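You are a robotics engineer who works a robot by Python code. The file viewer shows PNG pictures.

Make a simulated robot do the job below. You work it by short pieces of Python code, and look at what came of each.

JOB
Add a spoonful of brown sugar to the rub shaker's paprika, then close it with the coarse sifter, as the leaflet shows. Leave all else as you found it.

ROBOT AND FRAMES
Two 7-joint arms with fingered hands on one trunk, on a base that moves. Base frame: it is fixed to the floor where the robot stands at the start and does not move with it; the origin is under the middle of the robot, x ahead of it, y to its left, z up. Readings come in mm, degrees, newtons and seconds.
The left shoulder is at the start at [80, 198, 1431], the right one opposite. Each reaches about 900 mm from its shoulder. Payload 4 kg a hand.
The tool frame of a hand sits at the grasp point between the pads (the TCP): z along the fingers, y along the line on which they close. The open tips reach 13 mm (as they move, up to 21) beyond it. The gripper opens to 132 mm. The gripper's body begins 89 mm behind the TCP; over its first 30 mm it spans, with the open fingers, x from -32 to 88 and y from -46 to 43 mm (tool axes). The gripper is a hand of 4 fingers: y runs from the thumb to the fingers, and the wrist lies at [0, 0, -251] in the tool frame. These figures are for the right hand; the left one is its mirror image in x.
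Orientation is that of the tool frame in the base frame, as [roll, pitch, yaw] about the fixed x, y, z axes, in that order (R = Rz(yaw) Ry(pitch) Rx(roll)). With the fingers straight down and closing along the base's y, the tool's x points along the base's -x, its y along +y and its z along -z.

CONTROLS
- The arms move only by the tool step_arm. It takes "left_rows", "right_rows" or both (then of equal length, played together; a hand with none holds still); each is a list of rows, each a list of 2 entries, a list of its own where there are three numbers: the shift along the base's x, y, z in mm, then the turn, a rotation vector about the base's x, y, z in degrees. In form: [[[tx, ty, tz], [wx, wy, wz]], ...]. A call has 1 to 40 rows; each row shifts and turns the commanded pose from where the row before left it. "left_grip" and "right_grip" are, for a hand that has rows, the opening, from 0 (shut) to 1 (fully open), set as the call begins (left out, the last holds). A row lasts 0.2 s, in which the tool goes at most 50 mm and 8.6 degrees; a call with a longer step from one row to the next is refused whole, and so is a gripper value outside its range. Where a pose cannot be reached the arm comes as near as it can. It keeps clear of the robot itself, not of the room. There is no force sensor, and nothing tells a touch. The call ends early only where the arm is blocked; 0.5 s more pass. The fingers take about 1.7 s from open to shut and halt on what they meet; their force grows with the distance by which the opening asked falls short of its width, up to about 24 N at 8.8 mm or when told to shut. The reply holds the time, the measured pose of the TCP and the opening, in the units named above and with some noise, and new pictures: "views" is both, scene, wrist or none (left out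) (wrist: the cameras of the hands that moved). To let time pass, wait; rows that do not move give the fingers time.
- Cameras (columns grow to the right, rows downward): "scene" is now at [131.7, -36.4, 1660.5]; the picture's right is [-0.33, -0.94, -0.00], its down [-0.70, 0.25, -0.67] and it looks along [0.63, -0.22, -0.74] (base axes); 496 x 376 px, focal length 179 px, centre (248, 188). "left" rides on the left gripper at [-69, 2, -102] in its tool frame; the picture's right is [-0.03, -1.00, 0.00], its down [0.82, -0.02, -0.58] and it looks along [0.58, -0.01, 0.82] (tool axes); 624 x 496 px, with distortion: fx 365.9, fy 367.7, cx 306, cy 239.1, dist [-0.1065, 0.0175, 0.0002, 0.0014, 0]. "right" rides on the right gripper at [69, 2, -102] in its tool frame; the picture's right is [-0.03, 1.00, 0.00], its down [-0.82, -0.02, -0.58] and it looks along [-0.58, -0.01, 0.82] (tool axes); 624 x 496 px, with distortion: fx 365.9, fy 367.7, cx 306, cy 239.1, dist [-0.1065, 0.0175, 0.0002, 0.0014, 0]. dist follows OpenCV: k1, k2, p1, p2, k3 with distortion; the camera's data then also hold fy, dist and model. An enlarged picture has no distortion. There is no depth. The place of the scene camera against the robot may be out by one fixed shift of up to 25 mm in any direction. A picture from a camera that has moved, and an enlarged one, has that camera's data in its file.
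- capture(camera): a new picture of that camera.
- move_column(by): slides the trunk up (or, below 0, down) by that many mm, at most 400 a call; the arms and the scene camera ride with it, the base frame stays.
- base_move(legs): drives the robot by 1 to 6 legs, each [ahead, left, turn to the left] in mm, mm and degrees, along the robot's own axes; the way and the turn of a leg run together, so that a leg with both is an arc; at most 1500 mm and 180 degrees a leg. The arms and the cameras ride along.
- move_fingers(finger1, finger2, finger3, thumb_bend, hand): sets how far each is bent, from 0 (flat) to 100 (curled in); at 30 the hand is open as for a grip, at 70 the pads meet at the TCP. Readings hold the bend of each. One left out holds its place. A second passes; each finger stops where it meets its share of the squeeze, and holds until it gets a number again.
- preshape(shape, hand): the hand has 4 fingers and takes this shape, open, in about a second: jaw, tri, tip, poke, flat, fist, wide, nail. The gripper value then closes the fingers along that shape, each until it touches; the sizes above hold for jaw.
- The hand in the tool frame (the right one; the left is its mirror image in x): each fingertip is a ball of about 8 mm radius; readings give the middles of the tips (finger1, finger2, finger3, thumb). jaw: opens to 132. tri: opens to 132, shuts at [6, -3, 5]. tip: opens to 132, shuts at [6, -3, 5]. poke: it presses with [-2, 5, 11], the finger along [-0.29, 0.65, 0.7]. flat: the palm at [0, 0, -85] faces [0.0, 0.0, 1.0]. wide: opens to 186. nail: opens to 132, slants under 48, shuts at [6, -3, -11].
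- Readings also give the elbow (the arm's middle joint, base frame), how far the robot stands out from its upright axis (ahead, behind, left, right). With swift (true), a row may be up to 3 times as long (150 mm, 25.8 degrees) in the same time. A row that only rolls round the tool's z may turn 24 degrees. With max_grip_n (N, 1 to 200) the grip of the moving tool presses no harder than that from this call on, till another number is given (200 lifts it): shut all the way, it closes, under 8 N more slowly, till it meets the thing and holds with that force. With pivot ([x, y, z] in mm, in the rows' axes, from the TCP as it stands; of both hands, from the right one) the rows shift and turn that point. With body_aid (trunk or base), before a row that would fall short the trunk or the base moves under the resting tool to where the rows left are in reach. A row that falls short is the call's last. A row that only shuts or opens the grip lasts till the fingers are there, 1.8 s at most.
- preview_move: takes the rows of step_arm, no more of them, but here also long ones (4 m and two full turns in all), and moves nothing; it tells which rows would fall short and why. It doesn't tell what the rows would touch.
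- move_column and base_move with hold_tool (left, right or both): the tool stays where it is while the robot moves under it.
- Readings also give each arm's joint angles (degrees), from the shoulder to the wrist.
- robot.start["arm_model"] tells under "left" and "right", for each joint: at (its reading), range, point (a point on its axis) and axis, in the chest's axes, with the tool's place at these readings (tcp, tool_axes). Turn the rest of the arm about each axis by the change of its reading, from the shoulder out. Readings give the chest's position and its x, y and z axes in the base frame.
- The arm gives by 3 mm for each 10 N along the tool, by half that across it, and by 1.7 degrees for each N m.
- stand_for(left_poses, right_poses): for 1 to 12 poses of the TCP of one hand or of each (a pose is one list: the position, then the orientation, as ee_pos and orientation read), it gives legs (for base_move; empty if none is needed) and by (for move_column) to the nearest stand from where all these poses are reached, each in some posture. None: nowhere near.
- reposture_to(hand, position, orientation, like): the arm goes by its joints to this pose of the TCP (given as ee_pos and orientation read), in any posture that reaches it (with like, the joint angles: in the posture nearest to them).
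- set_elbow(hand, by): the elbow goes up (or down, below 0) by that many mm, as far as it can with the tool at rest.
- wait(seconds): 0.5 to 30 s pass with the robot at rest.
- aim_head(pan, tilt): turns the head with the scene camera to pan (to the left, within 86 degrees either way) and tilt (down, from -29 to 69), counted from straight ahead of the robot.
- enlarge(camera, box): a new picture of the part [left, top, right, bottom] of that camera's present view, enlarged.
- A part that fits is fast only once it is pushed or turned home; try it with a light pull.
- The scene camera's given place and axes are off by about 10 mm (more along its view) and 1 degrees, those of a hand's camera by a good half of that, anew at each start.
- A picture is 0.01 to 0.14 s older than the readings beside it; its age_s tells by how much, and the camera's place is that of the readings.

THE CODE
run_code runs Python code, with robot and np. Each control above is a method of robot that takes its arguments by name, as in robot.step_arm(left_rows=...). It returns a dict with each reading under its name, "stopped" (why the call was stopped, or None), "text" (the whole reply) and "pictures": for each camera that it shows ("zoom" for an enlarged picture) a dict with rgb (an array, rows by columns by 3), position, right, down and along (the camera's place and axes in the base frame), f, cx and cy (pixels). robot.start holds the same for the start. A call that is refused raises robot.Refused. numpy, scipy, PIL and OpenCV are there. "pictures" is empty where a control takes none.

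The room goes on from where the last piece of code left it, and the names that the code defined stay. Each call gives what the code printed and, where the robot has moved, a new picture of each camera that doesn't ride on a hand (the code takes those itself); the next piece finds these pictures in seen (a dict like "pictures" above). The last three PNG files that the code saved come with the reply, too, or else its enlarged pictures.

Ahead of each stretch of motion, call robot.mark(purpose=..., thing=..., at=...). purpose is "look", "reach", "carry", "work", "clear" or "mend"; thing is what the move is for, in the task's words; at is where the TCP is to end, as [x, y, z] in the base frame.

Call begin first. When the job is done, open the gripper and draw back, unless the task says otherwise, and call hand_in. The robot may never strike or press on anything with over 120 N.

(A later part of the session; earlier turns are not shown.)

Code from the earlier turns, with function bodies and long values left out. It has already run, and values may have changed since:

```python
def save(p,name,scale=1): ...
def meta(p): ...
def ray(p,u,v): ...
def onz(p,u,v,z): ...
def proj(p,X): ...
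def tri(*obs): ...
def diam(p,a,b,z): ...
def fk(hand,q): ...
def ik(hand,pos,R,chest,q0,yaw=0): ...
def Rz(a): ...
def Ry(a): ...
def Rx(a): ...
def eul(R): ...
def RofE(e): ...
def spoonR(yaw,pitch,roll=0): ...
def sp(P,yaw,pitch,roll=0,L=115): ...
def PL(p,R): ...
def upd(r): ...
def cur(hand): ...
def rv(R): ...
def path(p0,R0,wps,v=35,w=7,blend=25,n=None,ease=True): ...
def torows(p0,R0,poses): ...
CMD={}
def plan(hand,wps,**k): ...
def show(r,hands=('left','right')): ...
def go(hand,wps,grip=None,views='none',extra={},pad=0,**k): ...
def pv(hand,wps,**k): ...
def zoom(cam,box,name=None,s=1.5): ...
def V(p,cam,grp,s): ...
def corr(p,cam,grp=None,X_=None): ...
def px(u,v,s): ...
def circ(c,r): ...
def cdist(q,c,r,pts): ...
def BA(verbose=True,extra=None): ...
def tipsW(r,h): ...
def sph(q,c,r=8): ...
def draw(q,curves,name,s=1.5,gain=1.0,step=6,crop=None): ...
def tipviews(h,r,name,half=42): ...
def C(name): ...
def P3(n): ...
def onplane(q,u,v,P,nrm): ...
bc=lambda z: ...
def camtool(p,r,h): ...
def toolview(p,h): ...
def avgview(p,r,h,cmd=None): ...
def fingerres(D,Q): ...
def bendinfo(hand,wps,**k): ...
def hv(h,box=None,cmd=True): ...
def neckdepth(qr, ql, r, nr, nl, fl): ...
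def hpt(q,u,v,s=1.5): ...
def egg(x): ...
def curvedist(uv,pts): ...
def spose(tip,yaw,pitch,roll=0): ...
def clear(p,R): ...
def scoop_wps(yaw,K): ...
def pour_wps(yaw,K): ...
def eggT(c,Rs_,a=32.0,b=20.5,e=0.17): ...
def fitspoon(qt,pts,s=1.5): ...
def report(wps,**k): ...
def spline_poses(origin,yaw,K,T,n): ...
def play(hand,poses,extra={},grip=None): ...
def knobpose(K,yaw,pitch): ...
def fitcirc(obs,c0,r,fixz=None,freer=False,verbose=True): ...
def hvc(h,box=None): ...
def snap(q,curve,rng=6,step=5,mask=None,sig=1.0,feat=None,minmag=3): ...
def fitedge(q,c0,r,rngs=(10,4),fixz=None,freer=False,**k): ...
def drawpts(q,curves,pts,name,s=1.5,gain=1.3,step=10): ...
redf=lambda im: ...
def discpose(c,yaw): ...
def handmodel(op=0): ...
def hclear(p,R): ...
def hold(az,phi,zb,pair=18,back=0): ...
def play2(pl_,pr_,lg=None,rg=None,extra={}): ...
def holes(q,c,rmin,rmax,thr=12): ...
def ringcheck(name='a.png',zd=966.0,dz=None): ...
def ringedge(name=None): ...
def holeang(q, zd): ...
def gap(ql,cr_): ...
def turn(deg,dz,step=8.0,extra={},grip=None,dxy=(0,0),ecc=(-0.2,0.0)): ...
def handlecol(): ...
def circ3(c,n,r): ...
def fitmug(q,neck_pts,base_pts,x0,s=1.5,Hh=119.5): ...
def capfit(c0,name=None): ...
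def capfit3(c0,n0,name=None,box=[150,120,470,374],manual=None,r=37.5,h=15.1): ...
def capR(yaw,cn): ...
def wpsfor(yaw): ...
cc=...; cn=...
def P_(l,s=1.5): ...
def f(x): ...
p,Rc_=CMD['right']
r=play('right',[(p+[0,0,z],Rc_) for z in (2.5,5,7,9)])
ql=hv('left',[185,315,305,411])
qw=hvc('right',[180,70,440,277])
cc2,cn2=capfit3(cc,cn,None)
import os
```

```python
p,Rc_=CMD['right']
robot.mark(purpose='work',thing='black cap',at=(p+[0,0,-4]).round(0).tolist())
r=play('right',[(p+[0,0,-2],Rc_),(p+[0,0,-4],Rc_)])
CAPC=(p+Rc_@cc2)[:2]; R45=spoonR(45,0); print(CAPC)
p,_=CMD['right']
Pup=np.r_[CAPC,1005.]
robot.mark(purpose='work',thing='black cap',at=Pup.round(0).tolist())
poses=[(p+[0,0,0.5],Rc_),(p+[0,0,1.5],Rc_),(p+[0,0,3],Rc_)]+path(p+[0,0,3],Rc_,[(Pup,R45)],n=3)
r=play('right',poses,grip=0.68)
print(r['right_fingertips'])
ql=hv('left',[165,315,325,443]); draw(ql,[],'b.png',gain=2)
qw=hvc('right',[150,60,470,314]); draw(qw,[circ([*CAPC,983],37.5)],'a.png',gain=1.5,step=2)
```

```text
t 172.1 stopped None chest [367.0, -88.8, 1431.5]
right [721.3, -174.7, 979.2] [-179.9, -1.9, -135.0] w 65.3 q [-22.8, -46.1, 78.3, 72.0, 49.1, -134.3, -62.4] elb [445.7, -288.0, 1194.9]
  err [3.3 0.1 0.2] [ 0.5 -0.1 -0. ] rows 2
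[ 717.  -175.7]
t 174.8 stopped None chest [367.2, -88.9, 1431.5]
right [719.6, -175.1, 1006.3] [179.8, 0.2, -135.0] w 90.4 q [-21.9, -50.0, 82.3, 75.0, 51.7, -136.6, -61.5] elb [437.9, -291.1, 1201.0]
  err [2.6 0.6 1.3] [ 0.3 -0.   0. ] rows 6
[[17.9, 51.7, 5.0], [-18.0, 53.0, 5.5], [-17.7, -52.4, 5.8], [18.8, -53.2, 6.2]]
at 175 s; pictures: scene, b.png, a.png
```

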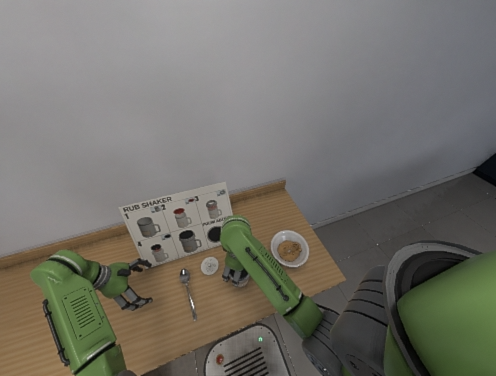

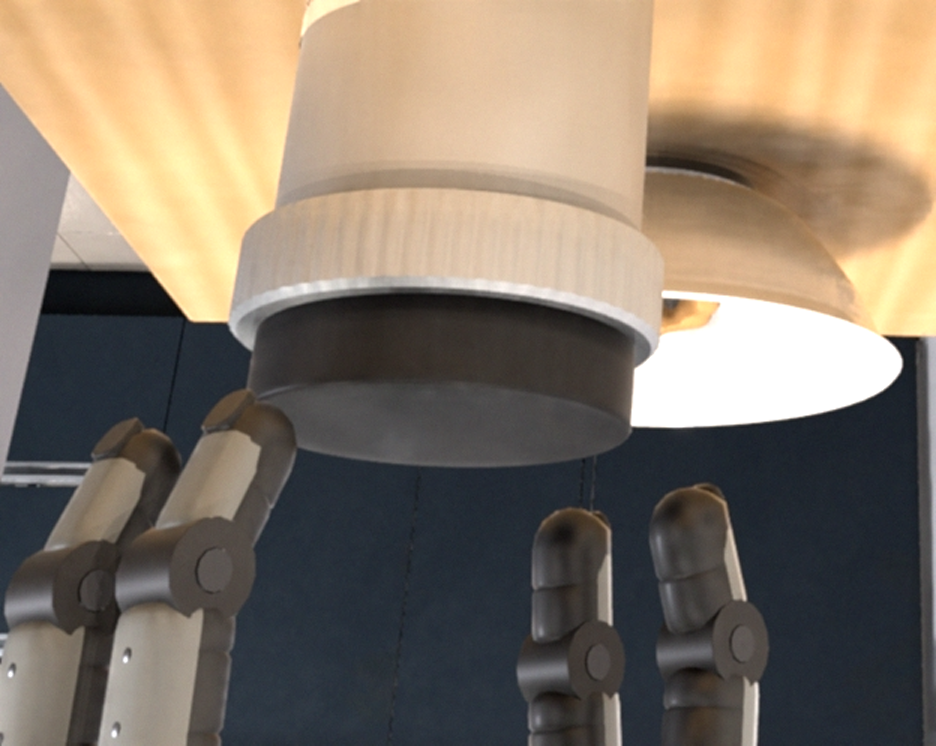

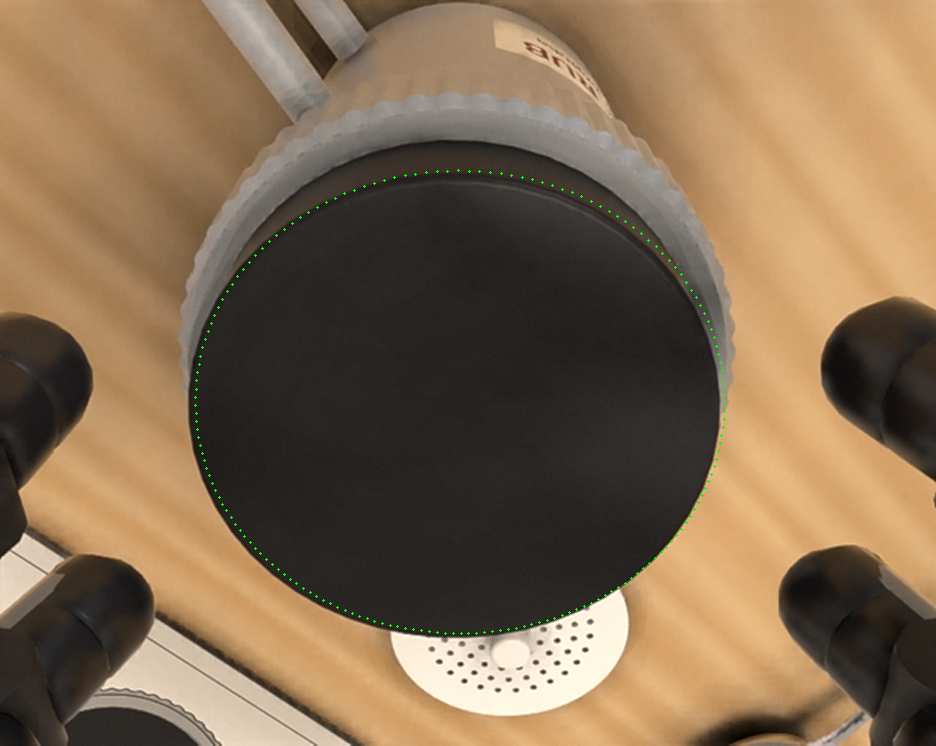

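```python
p,R45=CMD['right']; Pp=np.r_[CAPC+[0.3,-0.6],984.]
robot.mark(purpose='work',thing='black cap',at=Pp.round(0).tolist())
poses=[(p,R45)]*3+[(np.r_[Pp[:2],z],R45) for z in (1003,1000,997,994,991,988,985.5,984)]
r=play('right',poses,grip=0.26,extra={'max_grip_n':200})
print(r['right_fingertips'])
ql=hv('left',[165,315,325,443]); draw(ql,[],'b.png',gain=2)
qw=hvc('right',[150,60,470,314]); draw(qw,[],'a.png',gain=1.5,step=2)
```

```text
t 178.5 stopped None chest [367.2, -88.9, 1431.5]
right [721.0, -177.8, 984.6] [179.8, 0.1, -135.0] w 34.6 q [-21.4, -47.9, 78.1, 75.0, 49.1, -132.7, -64.7] elb [437.6, -287.7, 1186.0]
  err [ 3.7 -1.5  0.6] [0.2 0.1 0. ] rows 11
[[17.8, 25.5, -10.7], [-17.8, 25.0, -11.1], [-17.9, -25.3, -9.4], [18.7, -24.8, -10.5]]
at 178 s; pictures: scene, b.png, a.png
```

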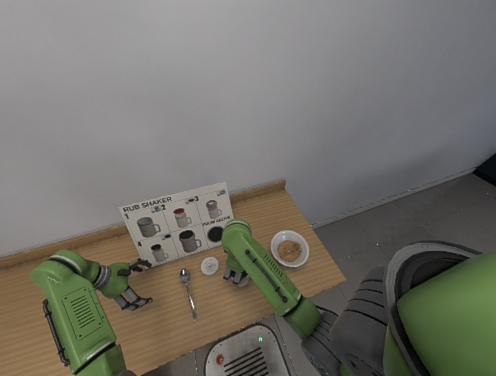

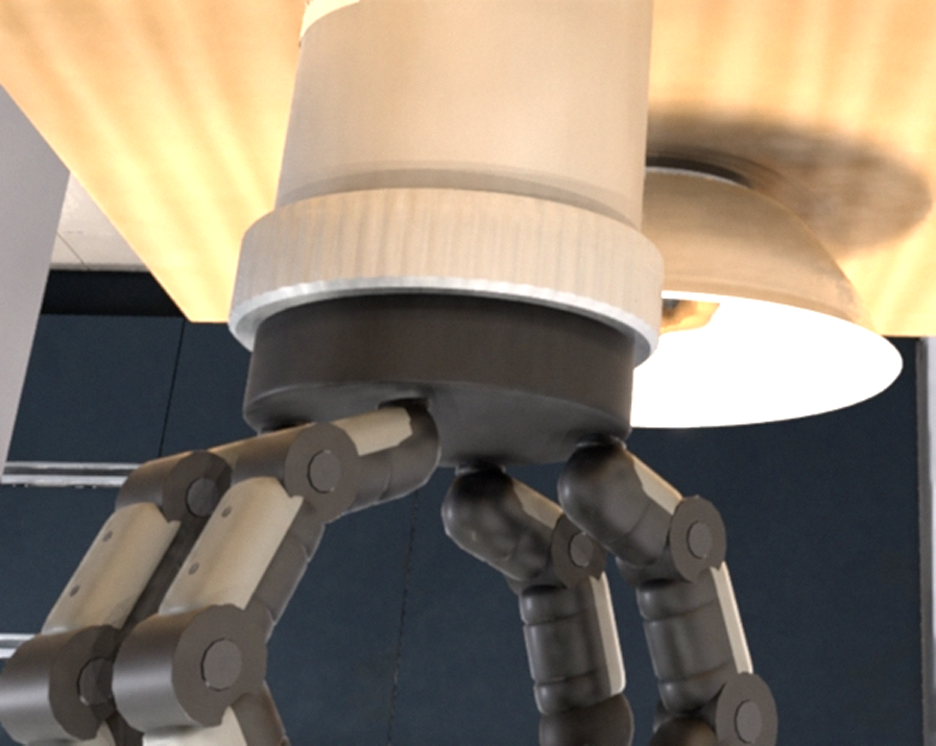

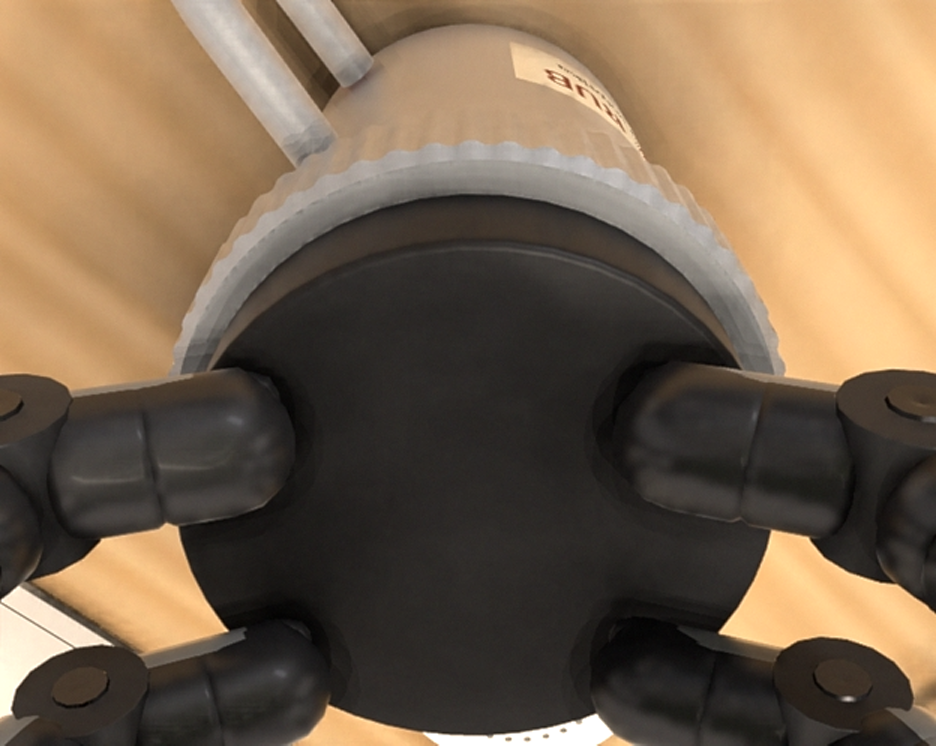

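```python
p,R45=CMD['right']
robot.mark(purpose='work',thing='black cap',at=(p+[0,0,-14]).round(0).tolist())
r=play('right',[(p+[0,0,-z],R45) for z in (2.5,5,7.5,10,12,14)])
print(r['right_fingertips'])
ql=hv('left',[165,315,325,443]); draw(ql,[],'b.png',gain=2)
qw=hvc('right',[150,60,470,314]); draw(qw,[],'a.png',gain=1.5,step=2)
```

```text
t 180.2 stopped None chest [363.8, -88.8, 1430.5]
right [720.6, -177.7, 981.2] [-179.8, 0.6, -134.9] w 36.1 q [-21.5, -47.4, 77.0, 75.2, 48.0, -131.5, -65.6] elb [438.5, -290.1, 1187.6]
  err [ 3.3 -1.4 11.2] [ 0.3 -0.6  0.1] rows 6
[[17.8, 24.6, -12.2], [-17.8, 24.9, -11.7], [-18.2, -25.0, -12.0], [18.5, -24.8, -11.2]]
at 180 s; pictures: scene, b.png, a.png
```

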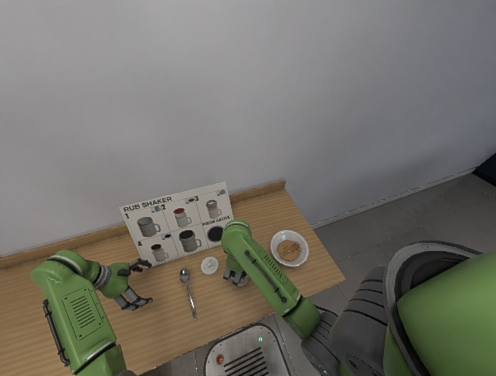

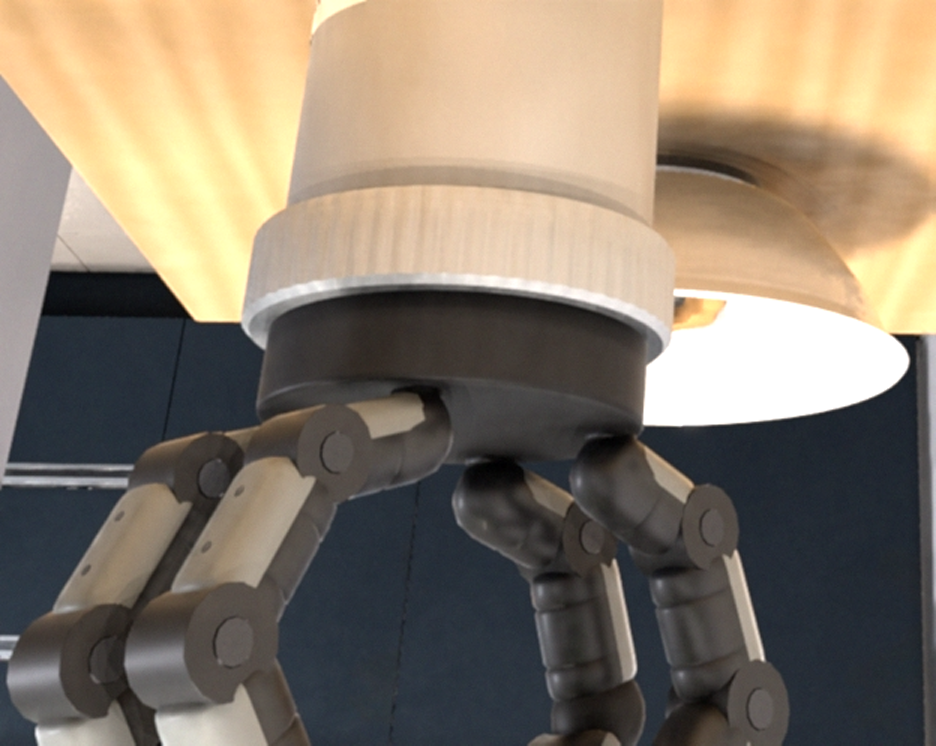

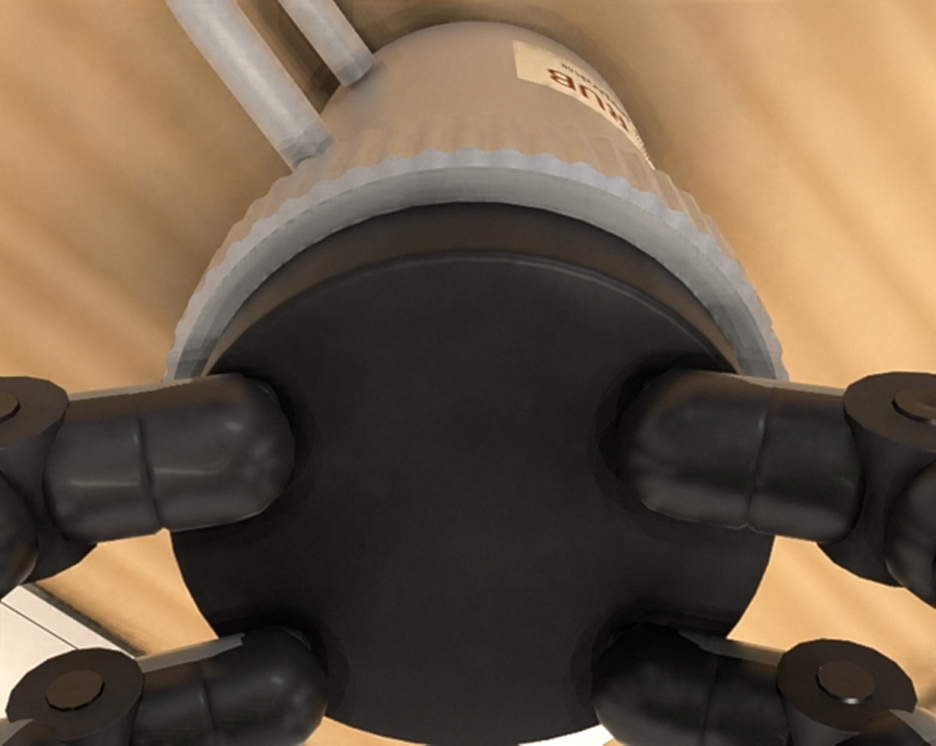

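```python
p,R45=CMD['right']
Pg=np.r_[p[:2],984.]
robot.mark(purpose='reach',thing='black cap',at=Pg.round(0).tolist())
r=play('right',[(np.r_[p[:2],z],R45) for z in (975,984,994,1001)])
r=play('right',[(np.r_[p[:2],z],R45) for z in (1003,1003,1003,1001,995,988,984)],grip=0.64)
print(r['right_fingertips'])
ql=hv('left',[165,315,325,443]); draw(ql,[],'b.png',gain=2)
qw=hvc('right',[150,100,470,354]); draw(qw,[circ([*p[:2],983],37.5)],'a.png',gain=1.5,step=2)
```

```text
t 181.5 stopped None chest [367.0, -89.5, 1427.8]
right [720.4, -176.8, 1002.1] [180.0, 0.2, -135.0] w 33.7 q [-21.6, -48.8, 80.9, 75.6, 52.2, -137.3, -61.4] elb [437.9, -291.0, 1196.1]
  err [ 3.1 -0.5  1.1] [ 0.1 -0.1  0. ] rows 4
t 183.9 stopped None chest [367.4, -89.6, 1427.9]
right [720.1, -176.6, 984.5] [179.8, 0.2, -134.9] w 83.9 q [-21.5, -47.5, 77.3, 76.0, 49.7, -133.7, -63.9] elb [436.7, -291.0, 1187.1]
  err [ 2.8 -0.3  0.5] [0.3 0.  0.1] rows 7
[[18.0, 50.5, 5.2], [-18.1, 50.4, 5.1], [-17.4, -51.0, 4.8], [18.8, -50.3, 5.4]]
at 184 s; pictures: scene, b.png, a.png
```

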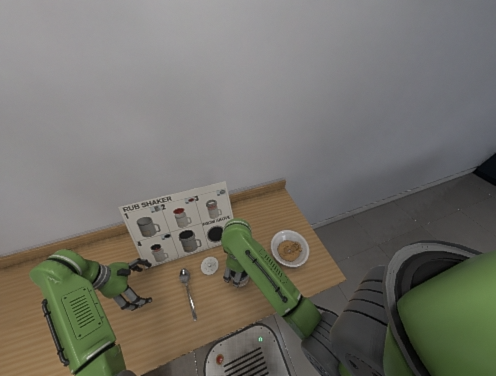

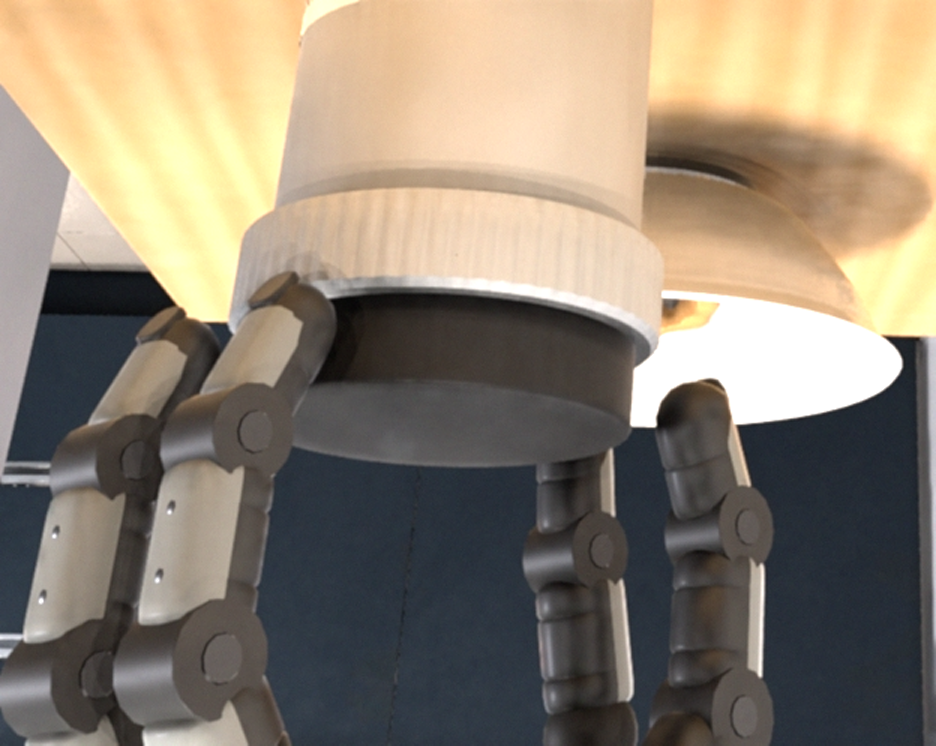

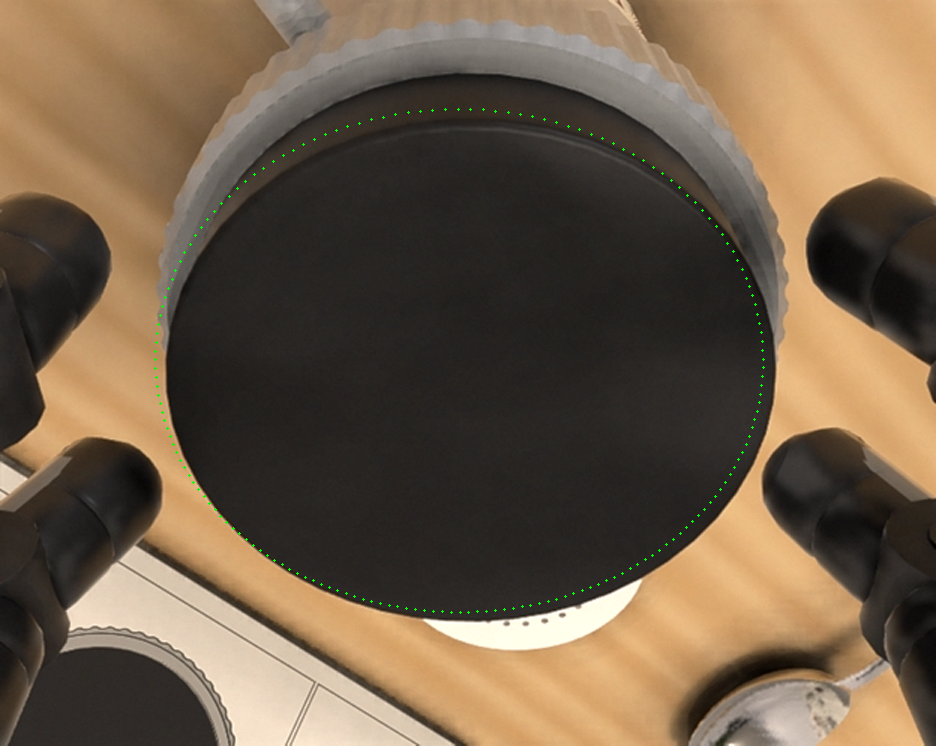

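```python
p,R45=CMD['right']; Pg=p+[0.1,2.0,0]
robot.mark(purpose='work',thing='black cap',at=(Pg+[0,0,5]).round(0).tolist())
r=play('right',[(Pg,R45)]*4,grip=0.44,extra={'max_grip_n':12})
print(r['right_fingertips'])
ql=hv('left',[165,315,325,443]); draw(ql,[],'a.png',gain=2)
r=play('right',[(Pg+[0,0,z],R45) for z in (1.5,3.5,5)])
print(r['right_fingertips'])
ql=hv('left',[165,315,325,443]); draw(ql,[],'b.png',gain=2)
```

```text
t 185.1 stopped None chest [367.3, -89.6, 1427.9]
right [719.5, -174.6, 983.2] [179.7, 0.2, -134.9] w 64.9 q [-21.8, -47.5, 77.3, 75.9, 49.8, -133.6, -63.7] elb [436.7, -291.0, 1187.1]
  err [ 2.1 -0.3 -0.8] [0.4 0.1 0.1] rows 4
[[18.6, 37.3, 0.0], [-17.7, 39.2, 0.5], [-17.6, -38.5, 0.9], [18.2, -39.1, -0.5]]
t 186.2 stopped None chest [366.9, -87.3, 1428.4]
right [720.9, -175.6, 989.8] [179.8, 0.2, -135.0] w 65.1 q [-21.8, -47.8, 78.6, 75.6, 50.5, -134.8, -62.9] elb [437.3, -289.3, 1190.7]
  err [ 3.5 -1.3  0.8] [ 0.3 -0.   0. ] rows 3
[[18.1, 38.5, 0.9], [-17.7, 39.2, 0.5], [-17.6, -38.5, 0.9], [18.2, -39.1, -0.5]]
at 186 s; pictures: scene, a.png, b.png
```

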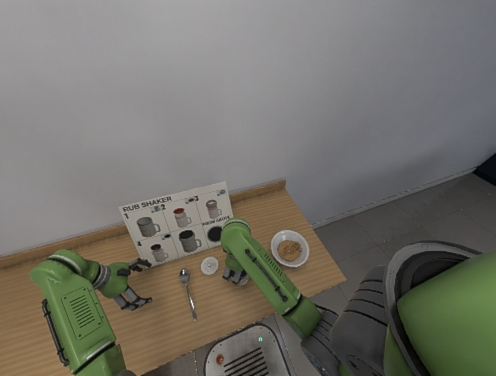

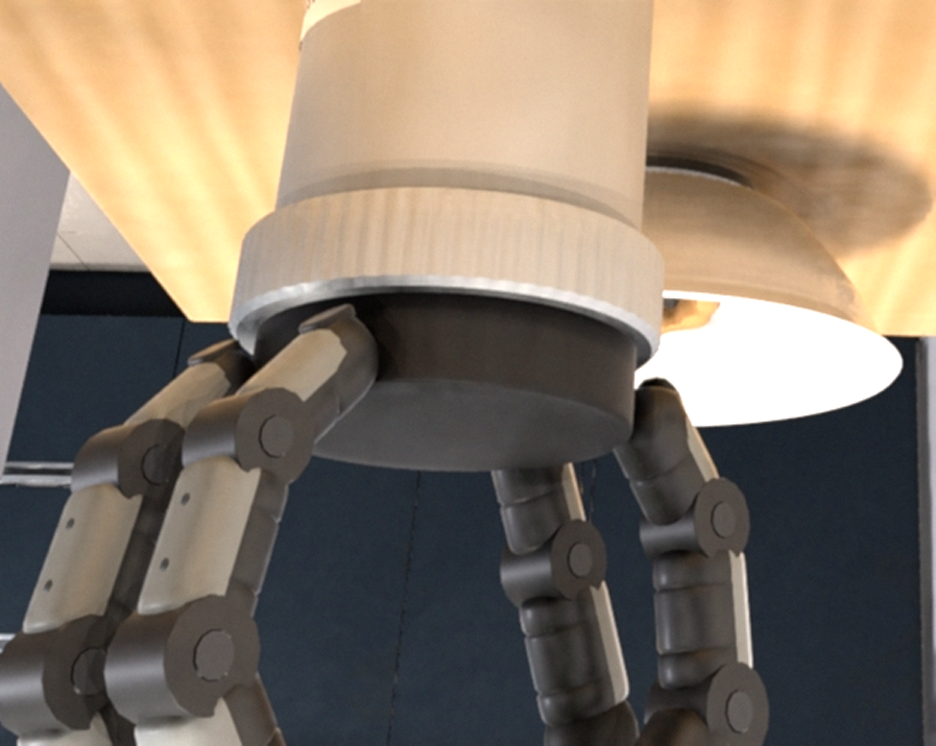

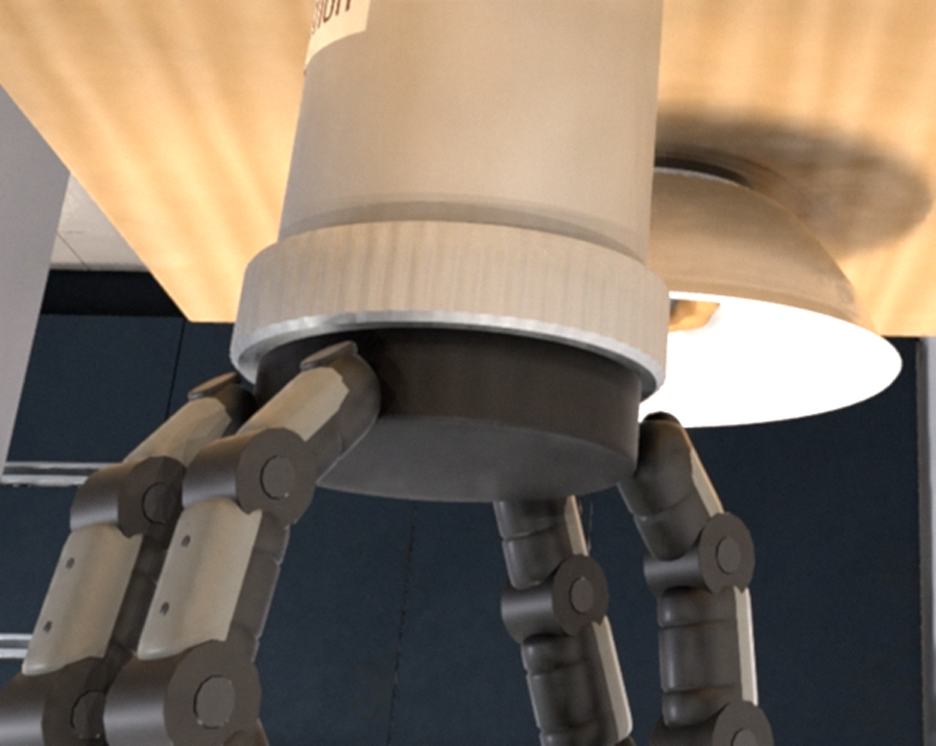

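```python
p,R45=CMD['right']; Pd=Pg+[0,0,-1.8]
robot.mark(purpose='carry',thing='rub shaker',at=Pd.round(0).tolist())
r=play('right',[(Pg+[0,0,z],R45) for z in (3,1,-0.6,-1.8)])
ql=hv('left',[145,195,345,443]); draw(ql,[],'a.png',gain=1.5)
ql=hv('left',[165,315,325,443]); draw(ql,[],'b.png',gain=2)
```

```text
t 187.3 stopped None chest [367.0, -87.2, 1428.4]
right [720.1, -174.9, 984.9] [179.7, 0.2, -134.8] w 65.1 q [-21.9, -47.6, 77.5, 75.8, 49.7, -133.7, -63.6] elb [437.9, -291.9, 1186.1]
  err [ 2.7 -0.6  2.7] [0.4 0.1 0.2] rows 4
at 187 s; pictures: scene, a.png, b.png
```

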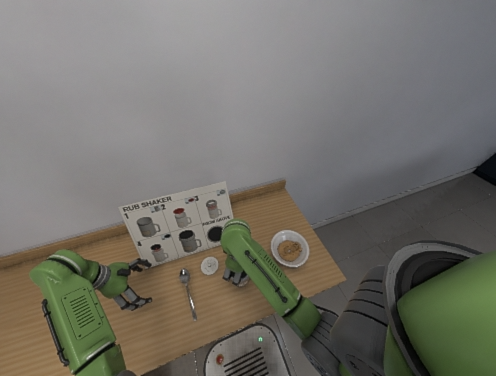

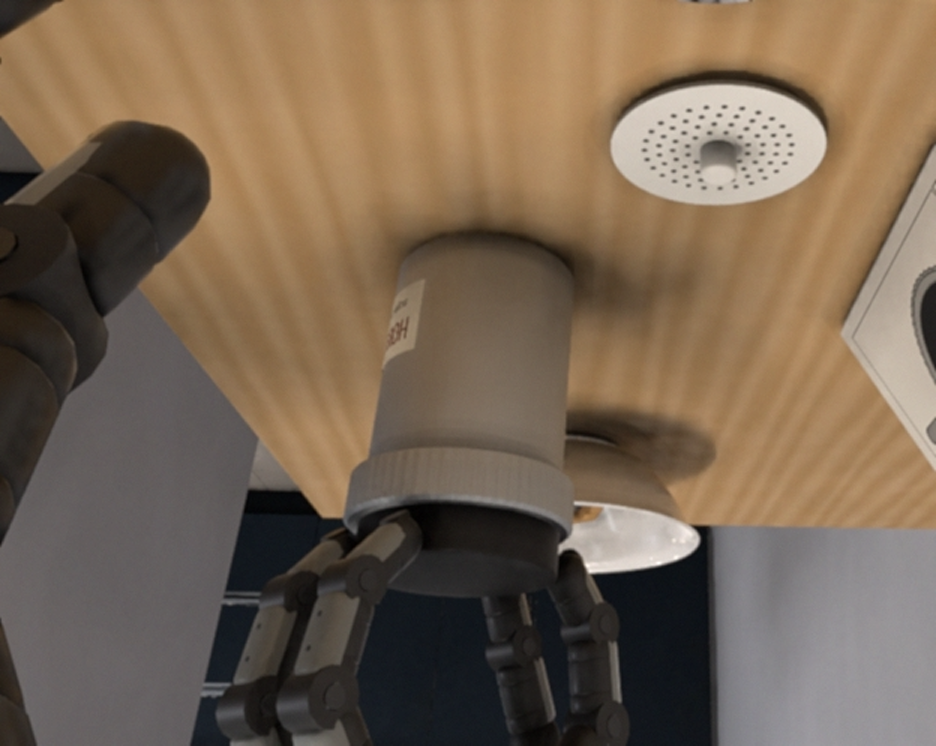

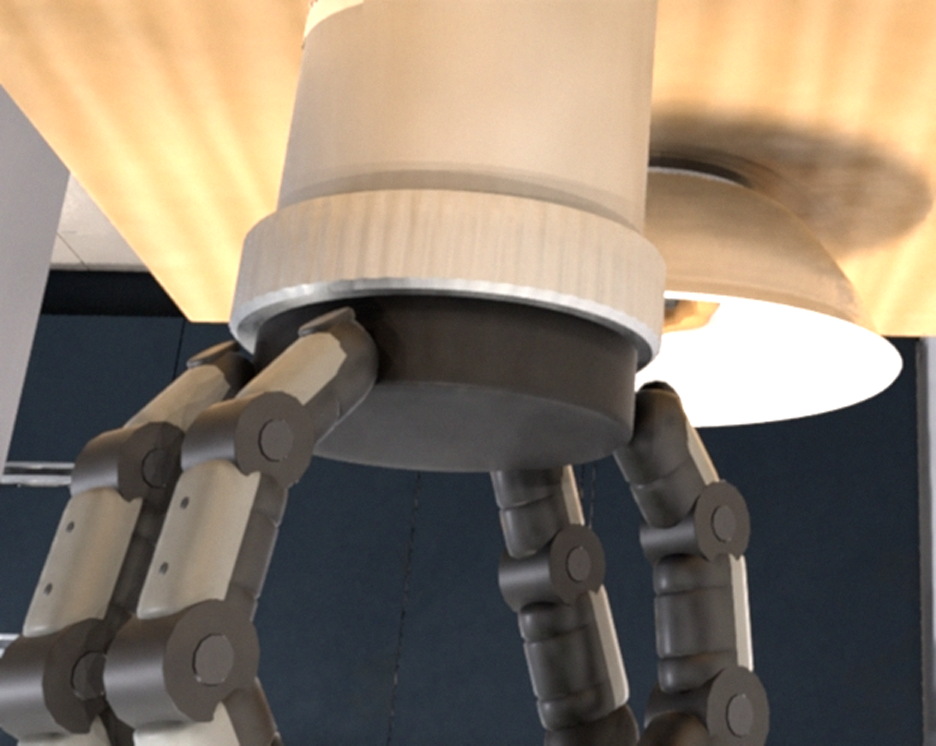

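```python
p,R45=CMD['right']; Pe=np.array([755,-300,1075.])
robot.mark(purpose='clear',thing='rub shaker',at=Pe.round(0).tolist())
poses=[(p,R45),(p,R45),(p+[0,0,1],R45),(p+[0,0,3],R45)]+path(p+[0,0,3],R45,[(p+[2,-2,45],R45),(Pe,spoonR(35,0))],v=22,blend=15)
r=play('right',poses,grip=0.85)
z1=zoom('scene',[150,205,330,341],'a.png',1.8)
ql=hv('left',[165,255,345,443]); draw(ql,[],'b.png',gain=1.5)
qr=hv('right',[0,0,624,496]); draw(qr,[],'c.png',gain=1.2)
```

```text
t 192.2 stopped None chest [368.1, -89.2, 1421.8]
right [758.8, -298.4, 1077.5] [180.0, 0.2, -145.2] w 113.4 q [2.6, -48.4, 96.3, 68.9, 69.4, -158.4, -58.3] elb [467.5, -285.9, 1223.7]
  err [3.8 1.6 2.5] [ 0.1 -0.2 -0.2] rows 15
at 192 s; pictures: scene, a.png, b.png, c.png
```

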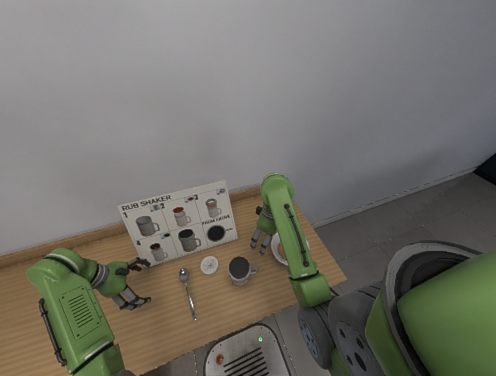

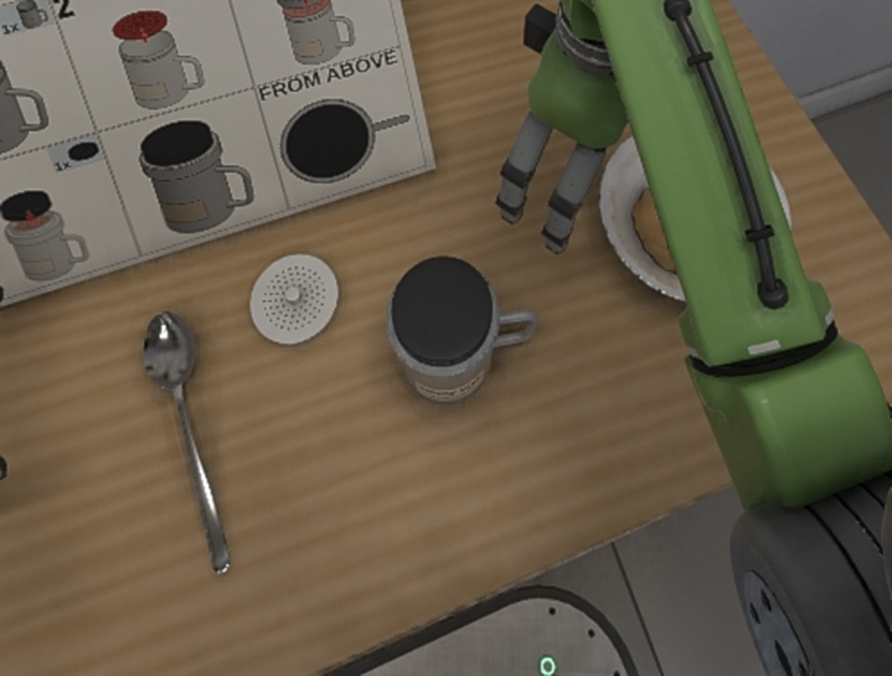

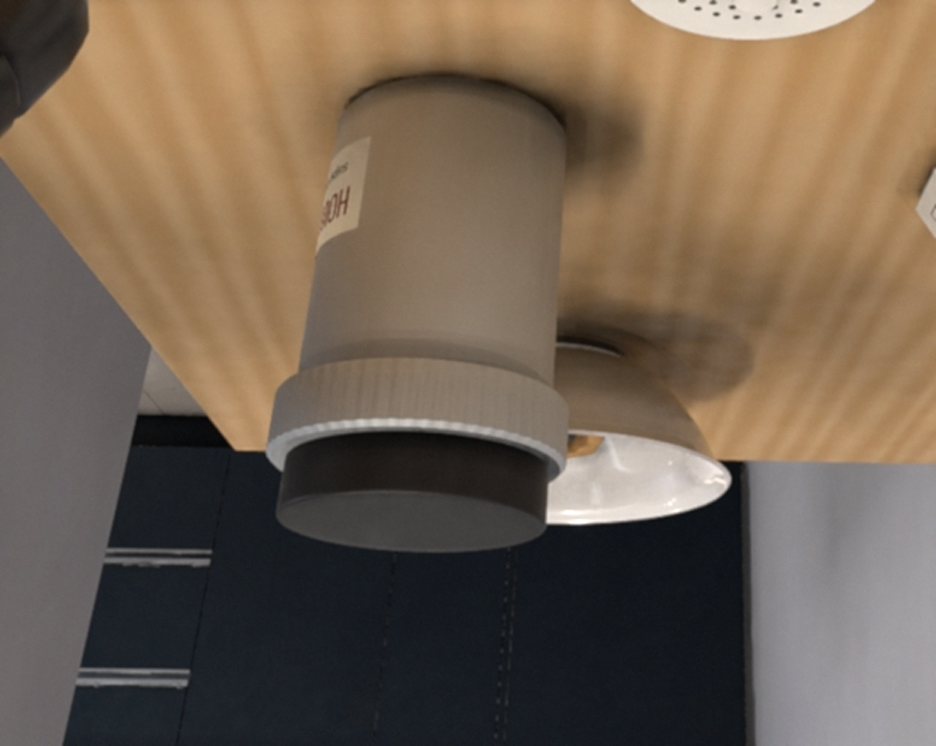

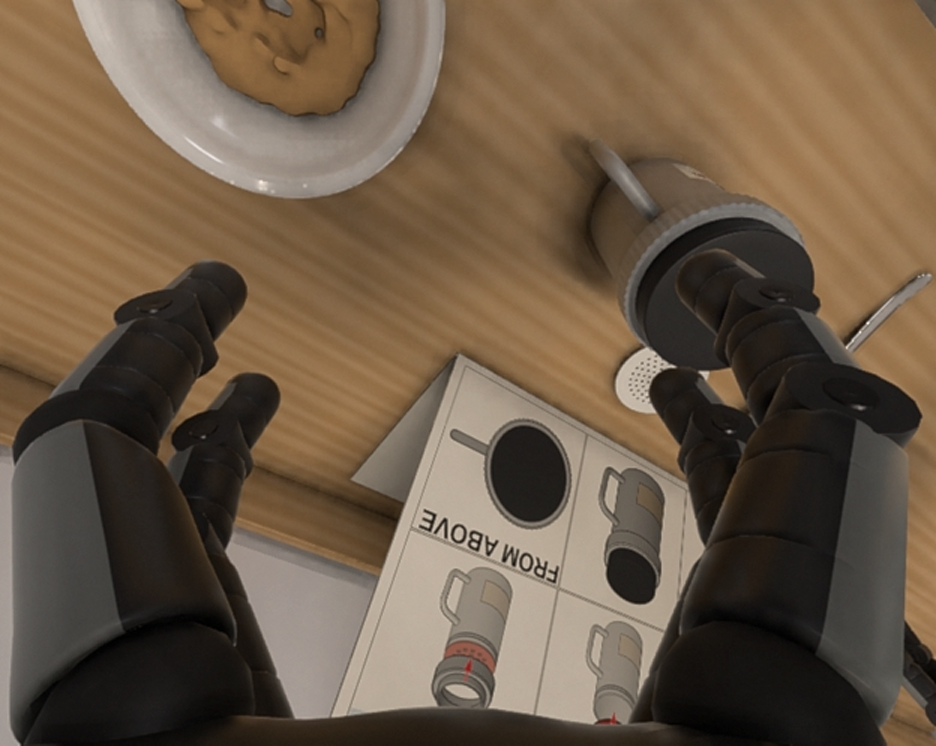

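Request:
hand_in()

```text
Handed in.
```

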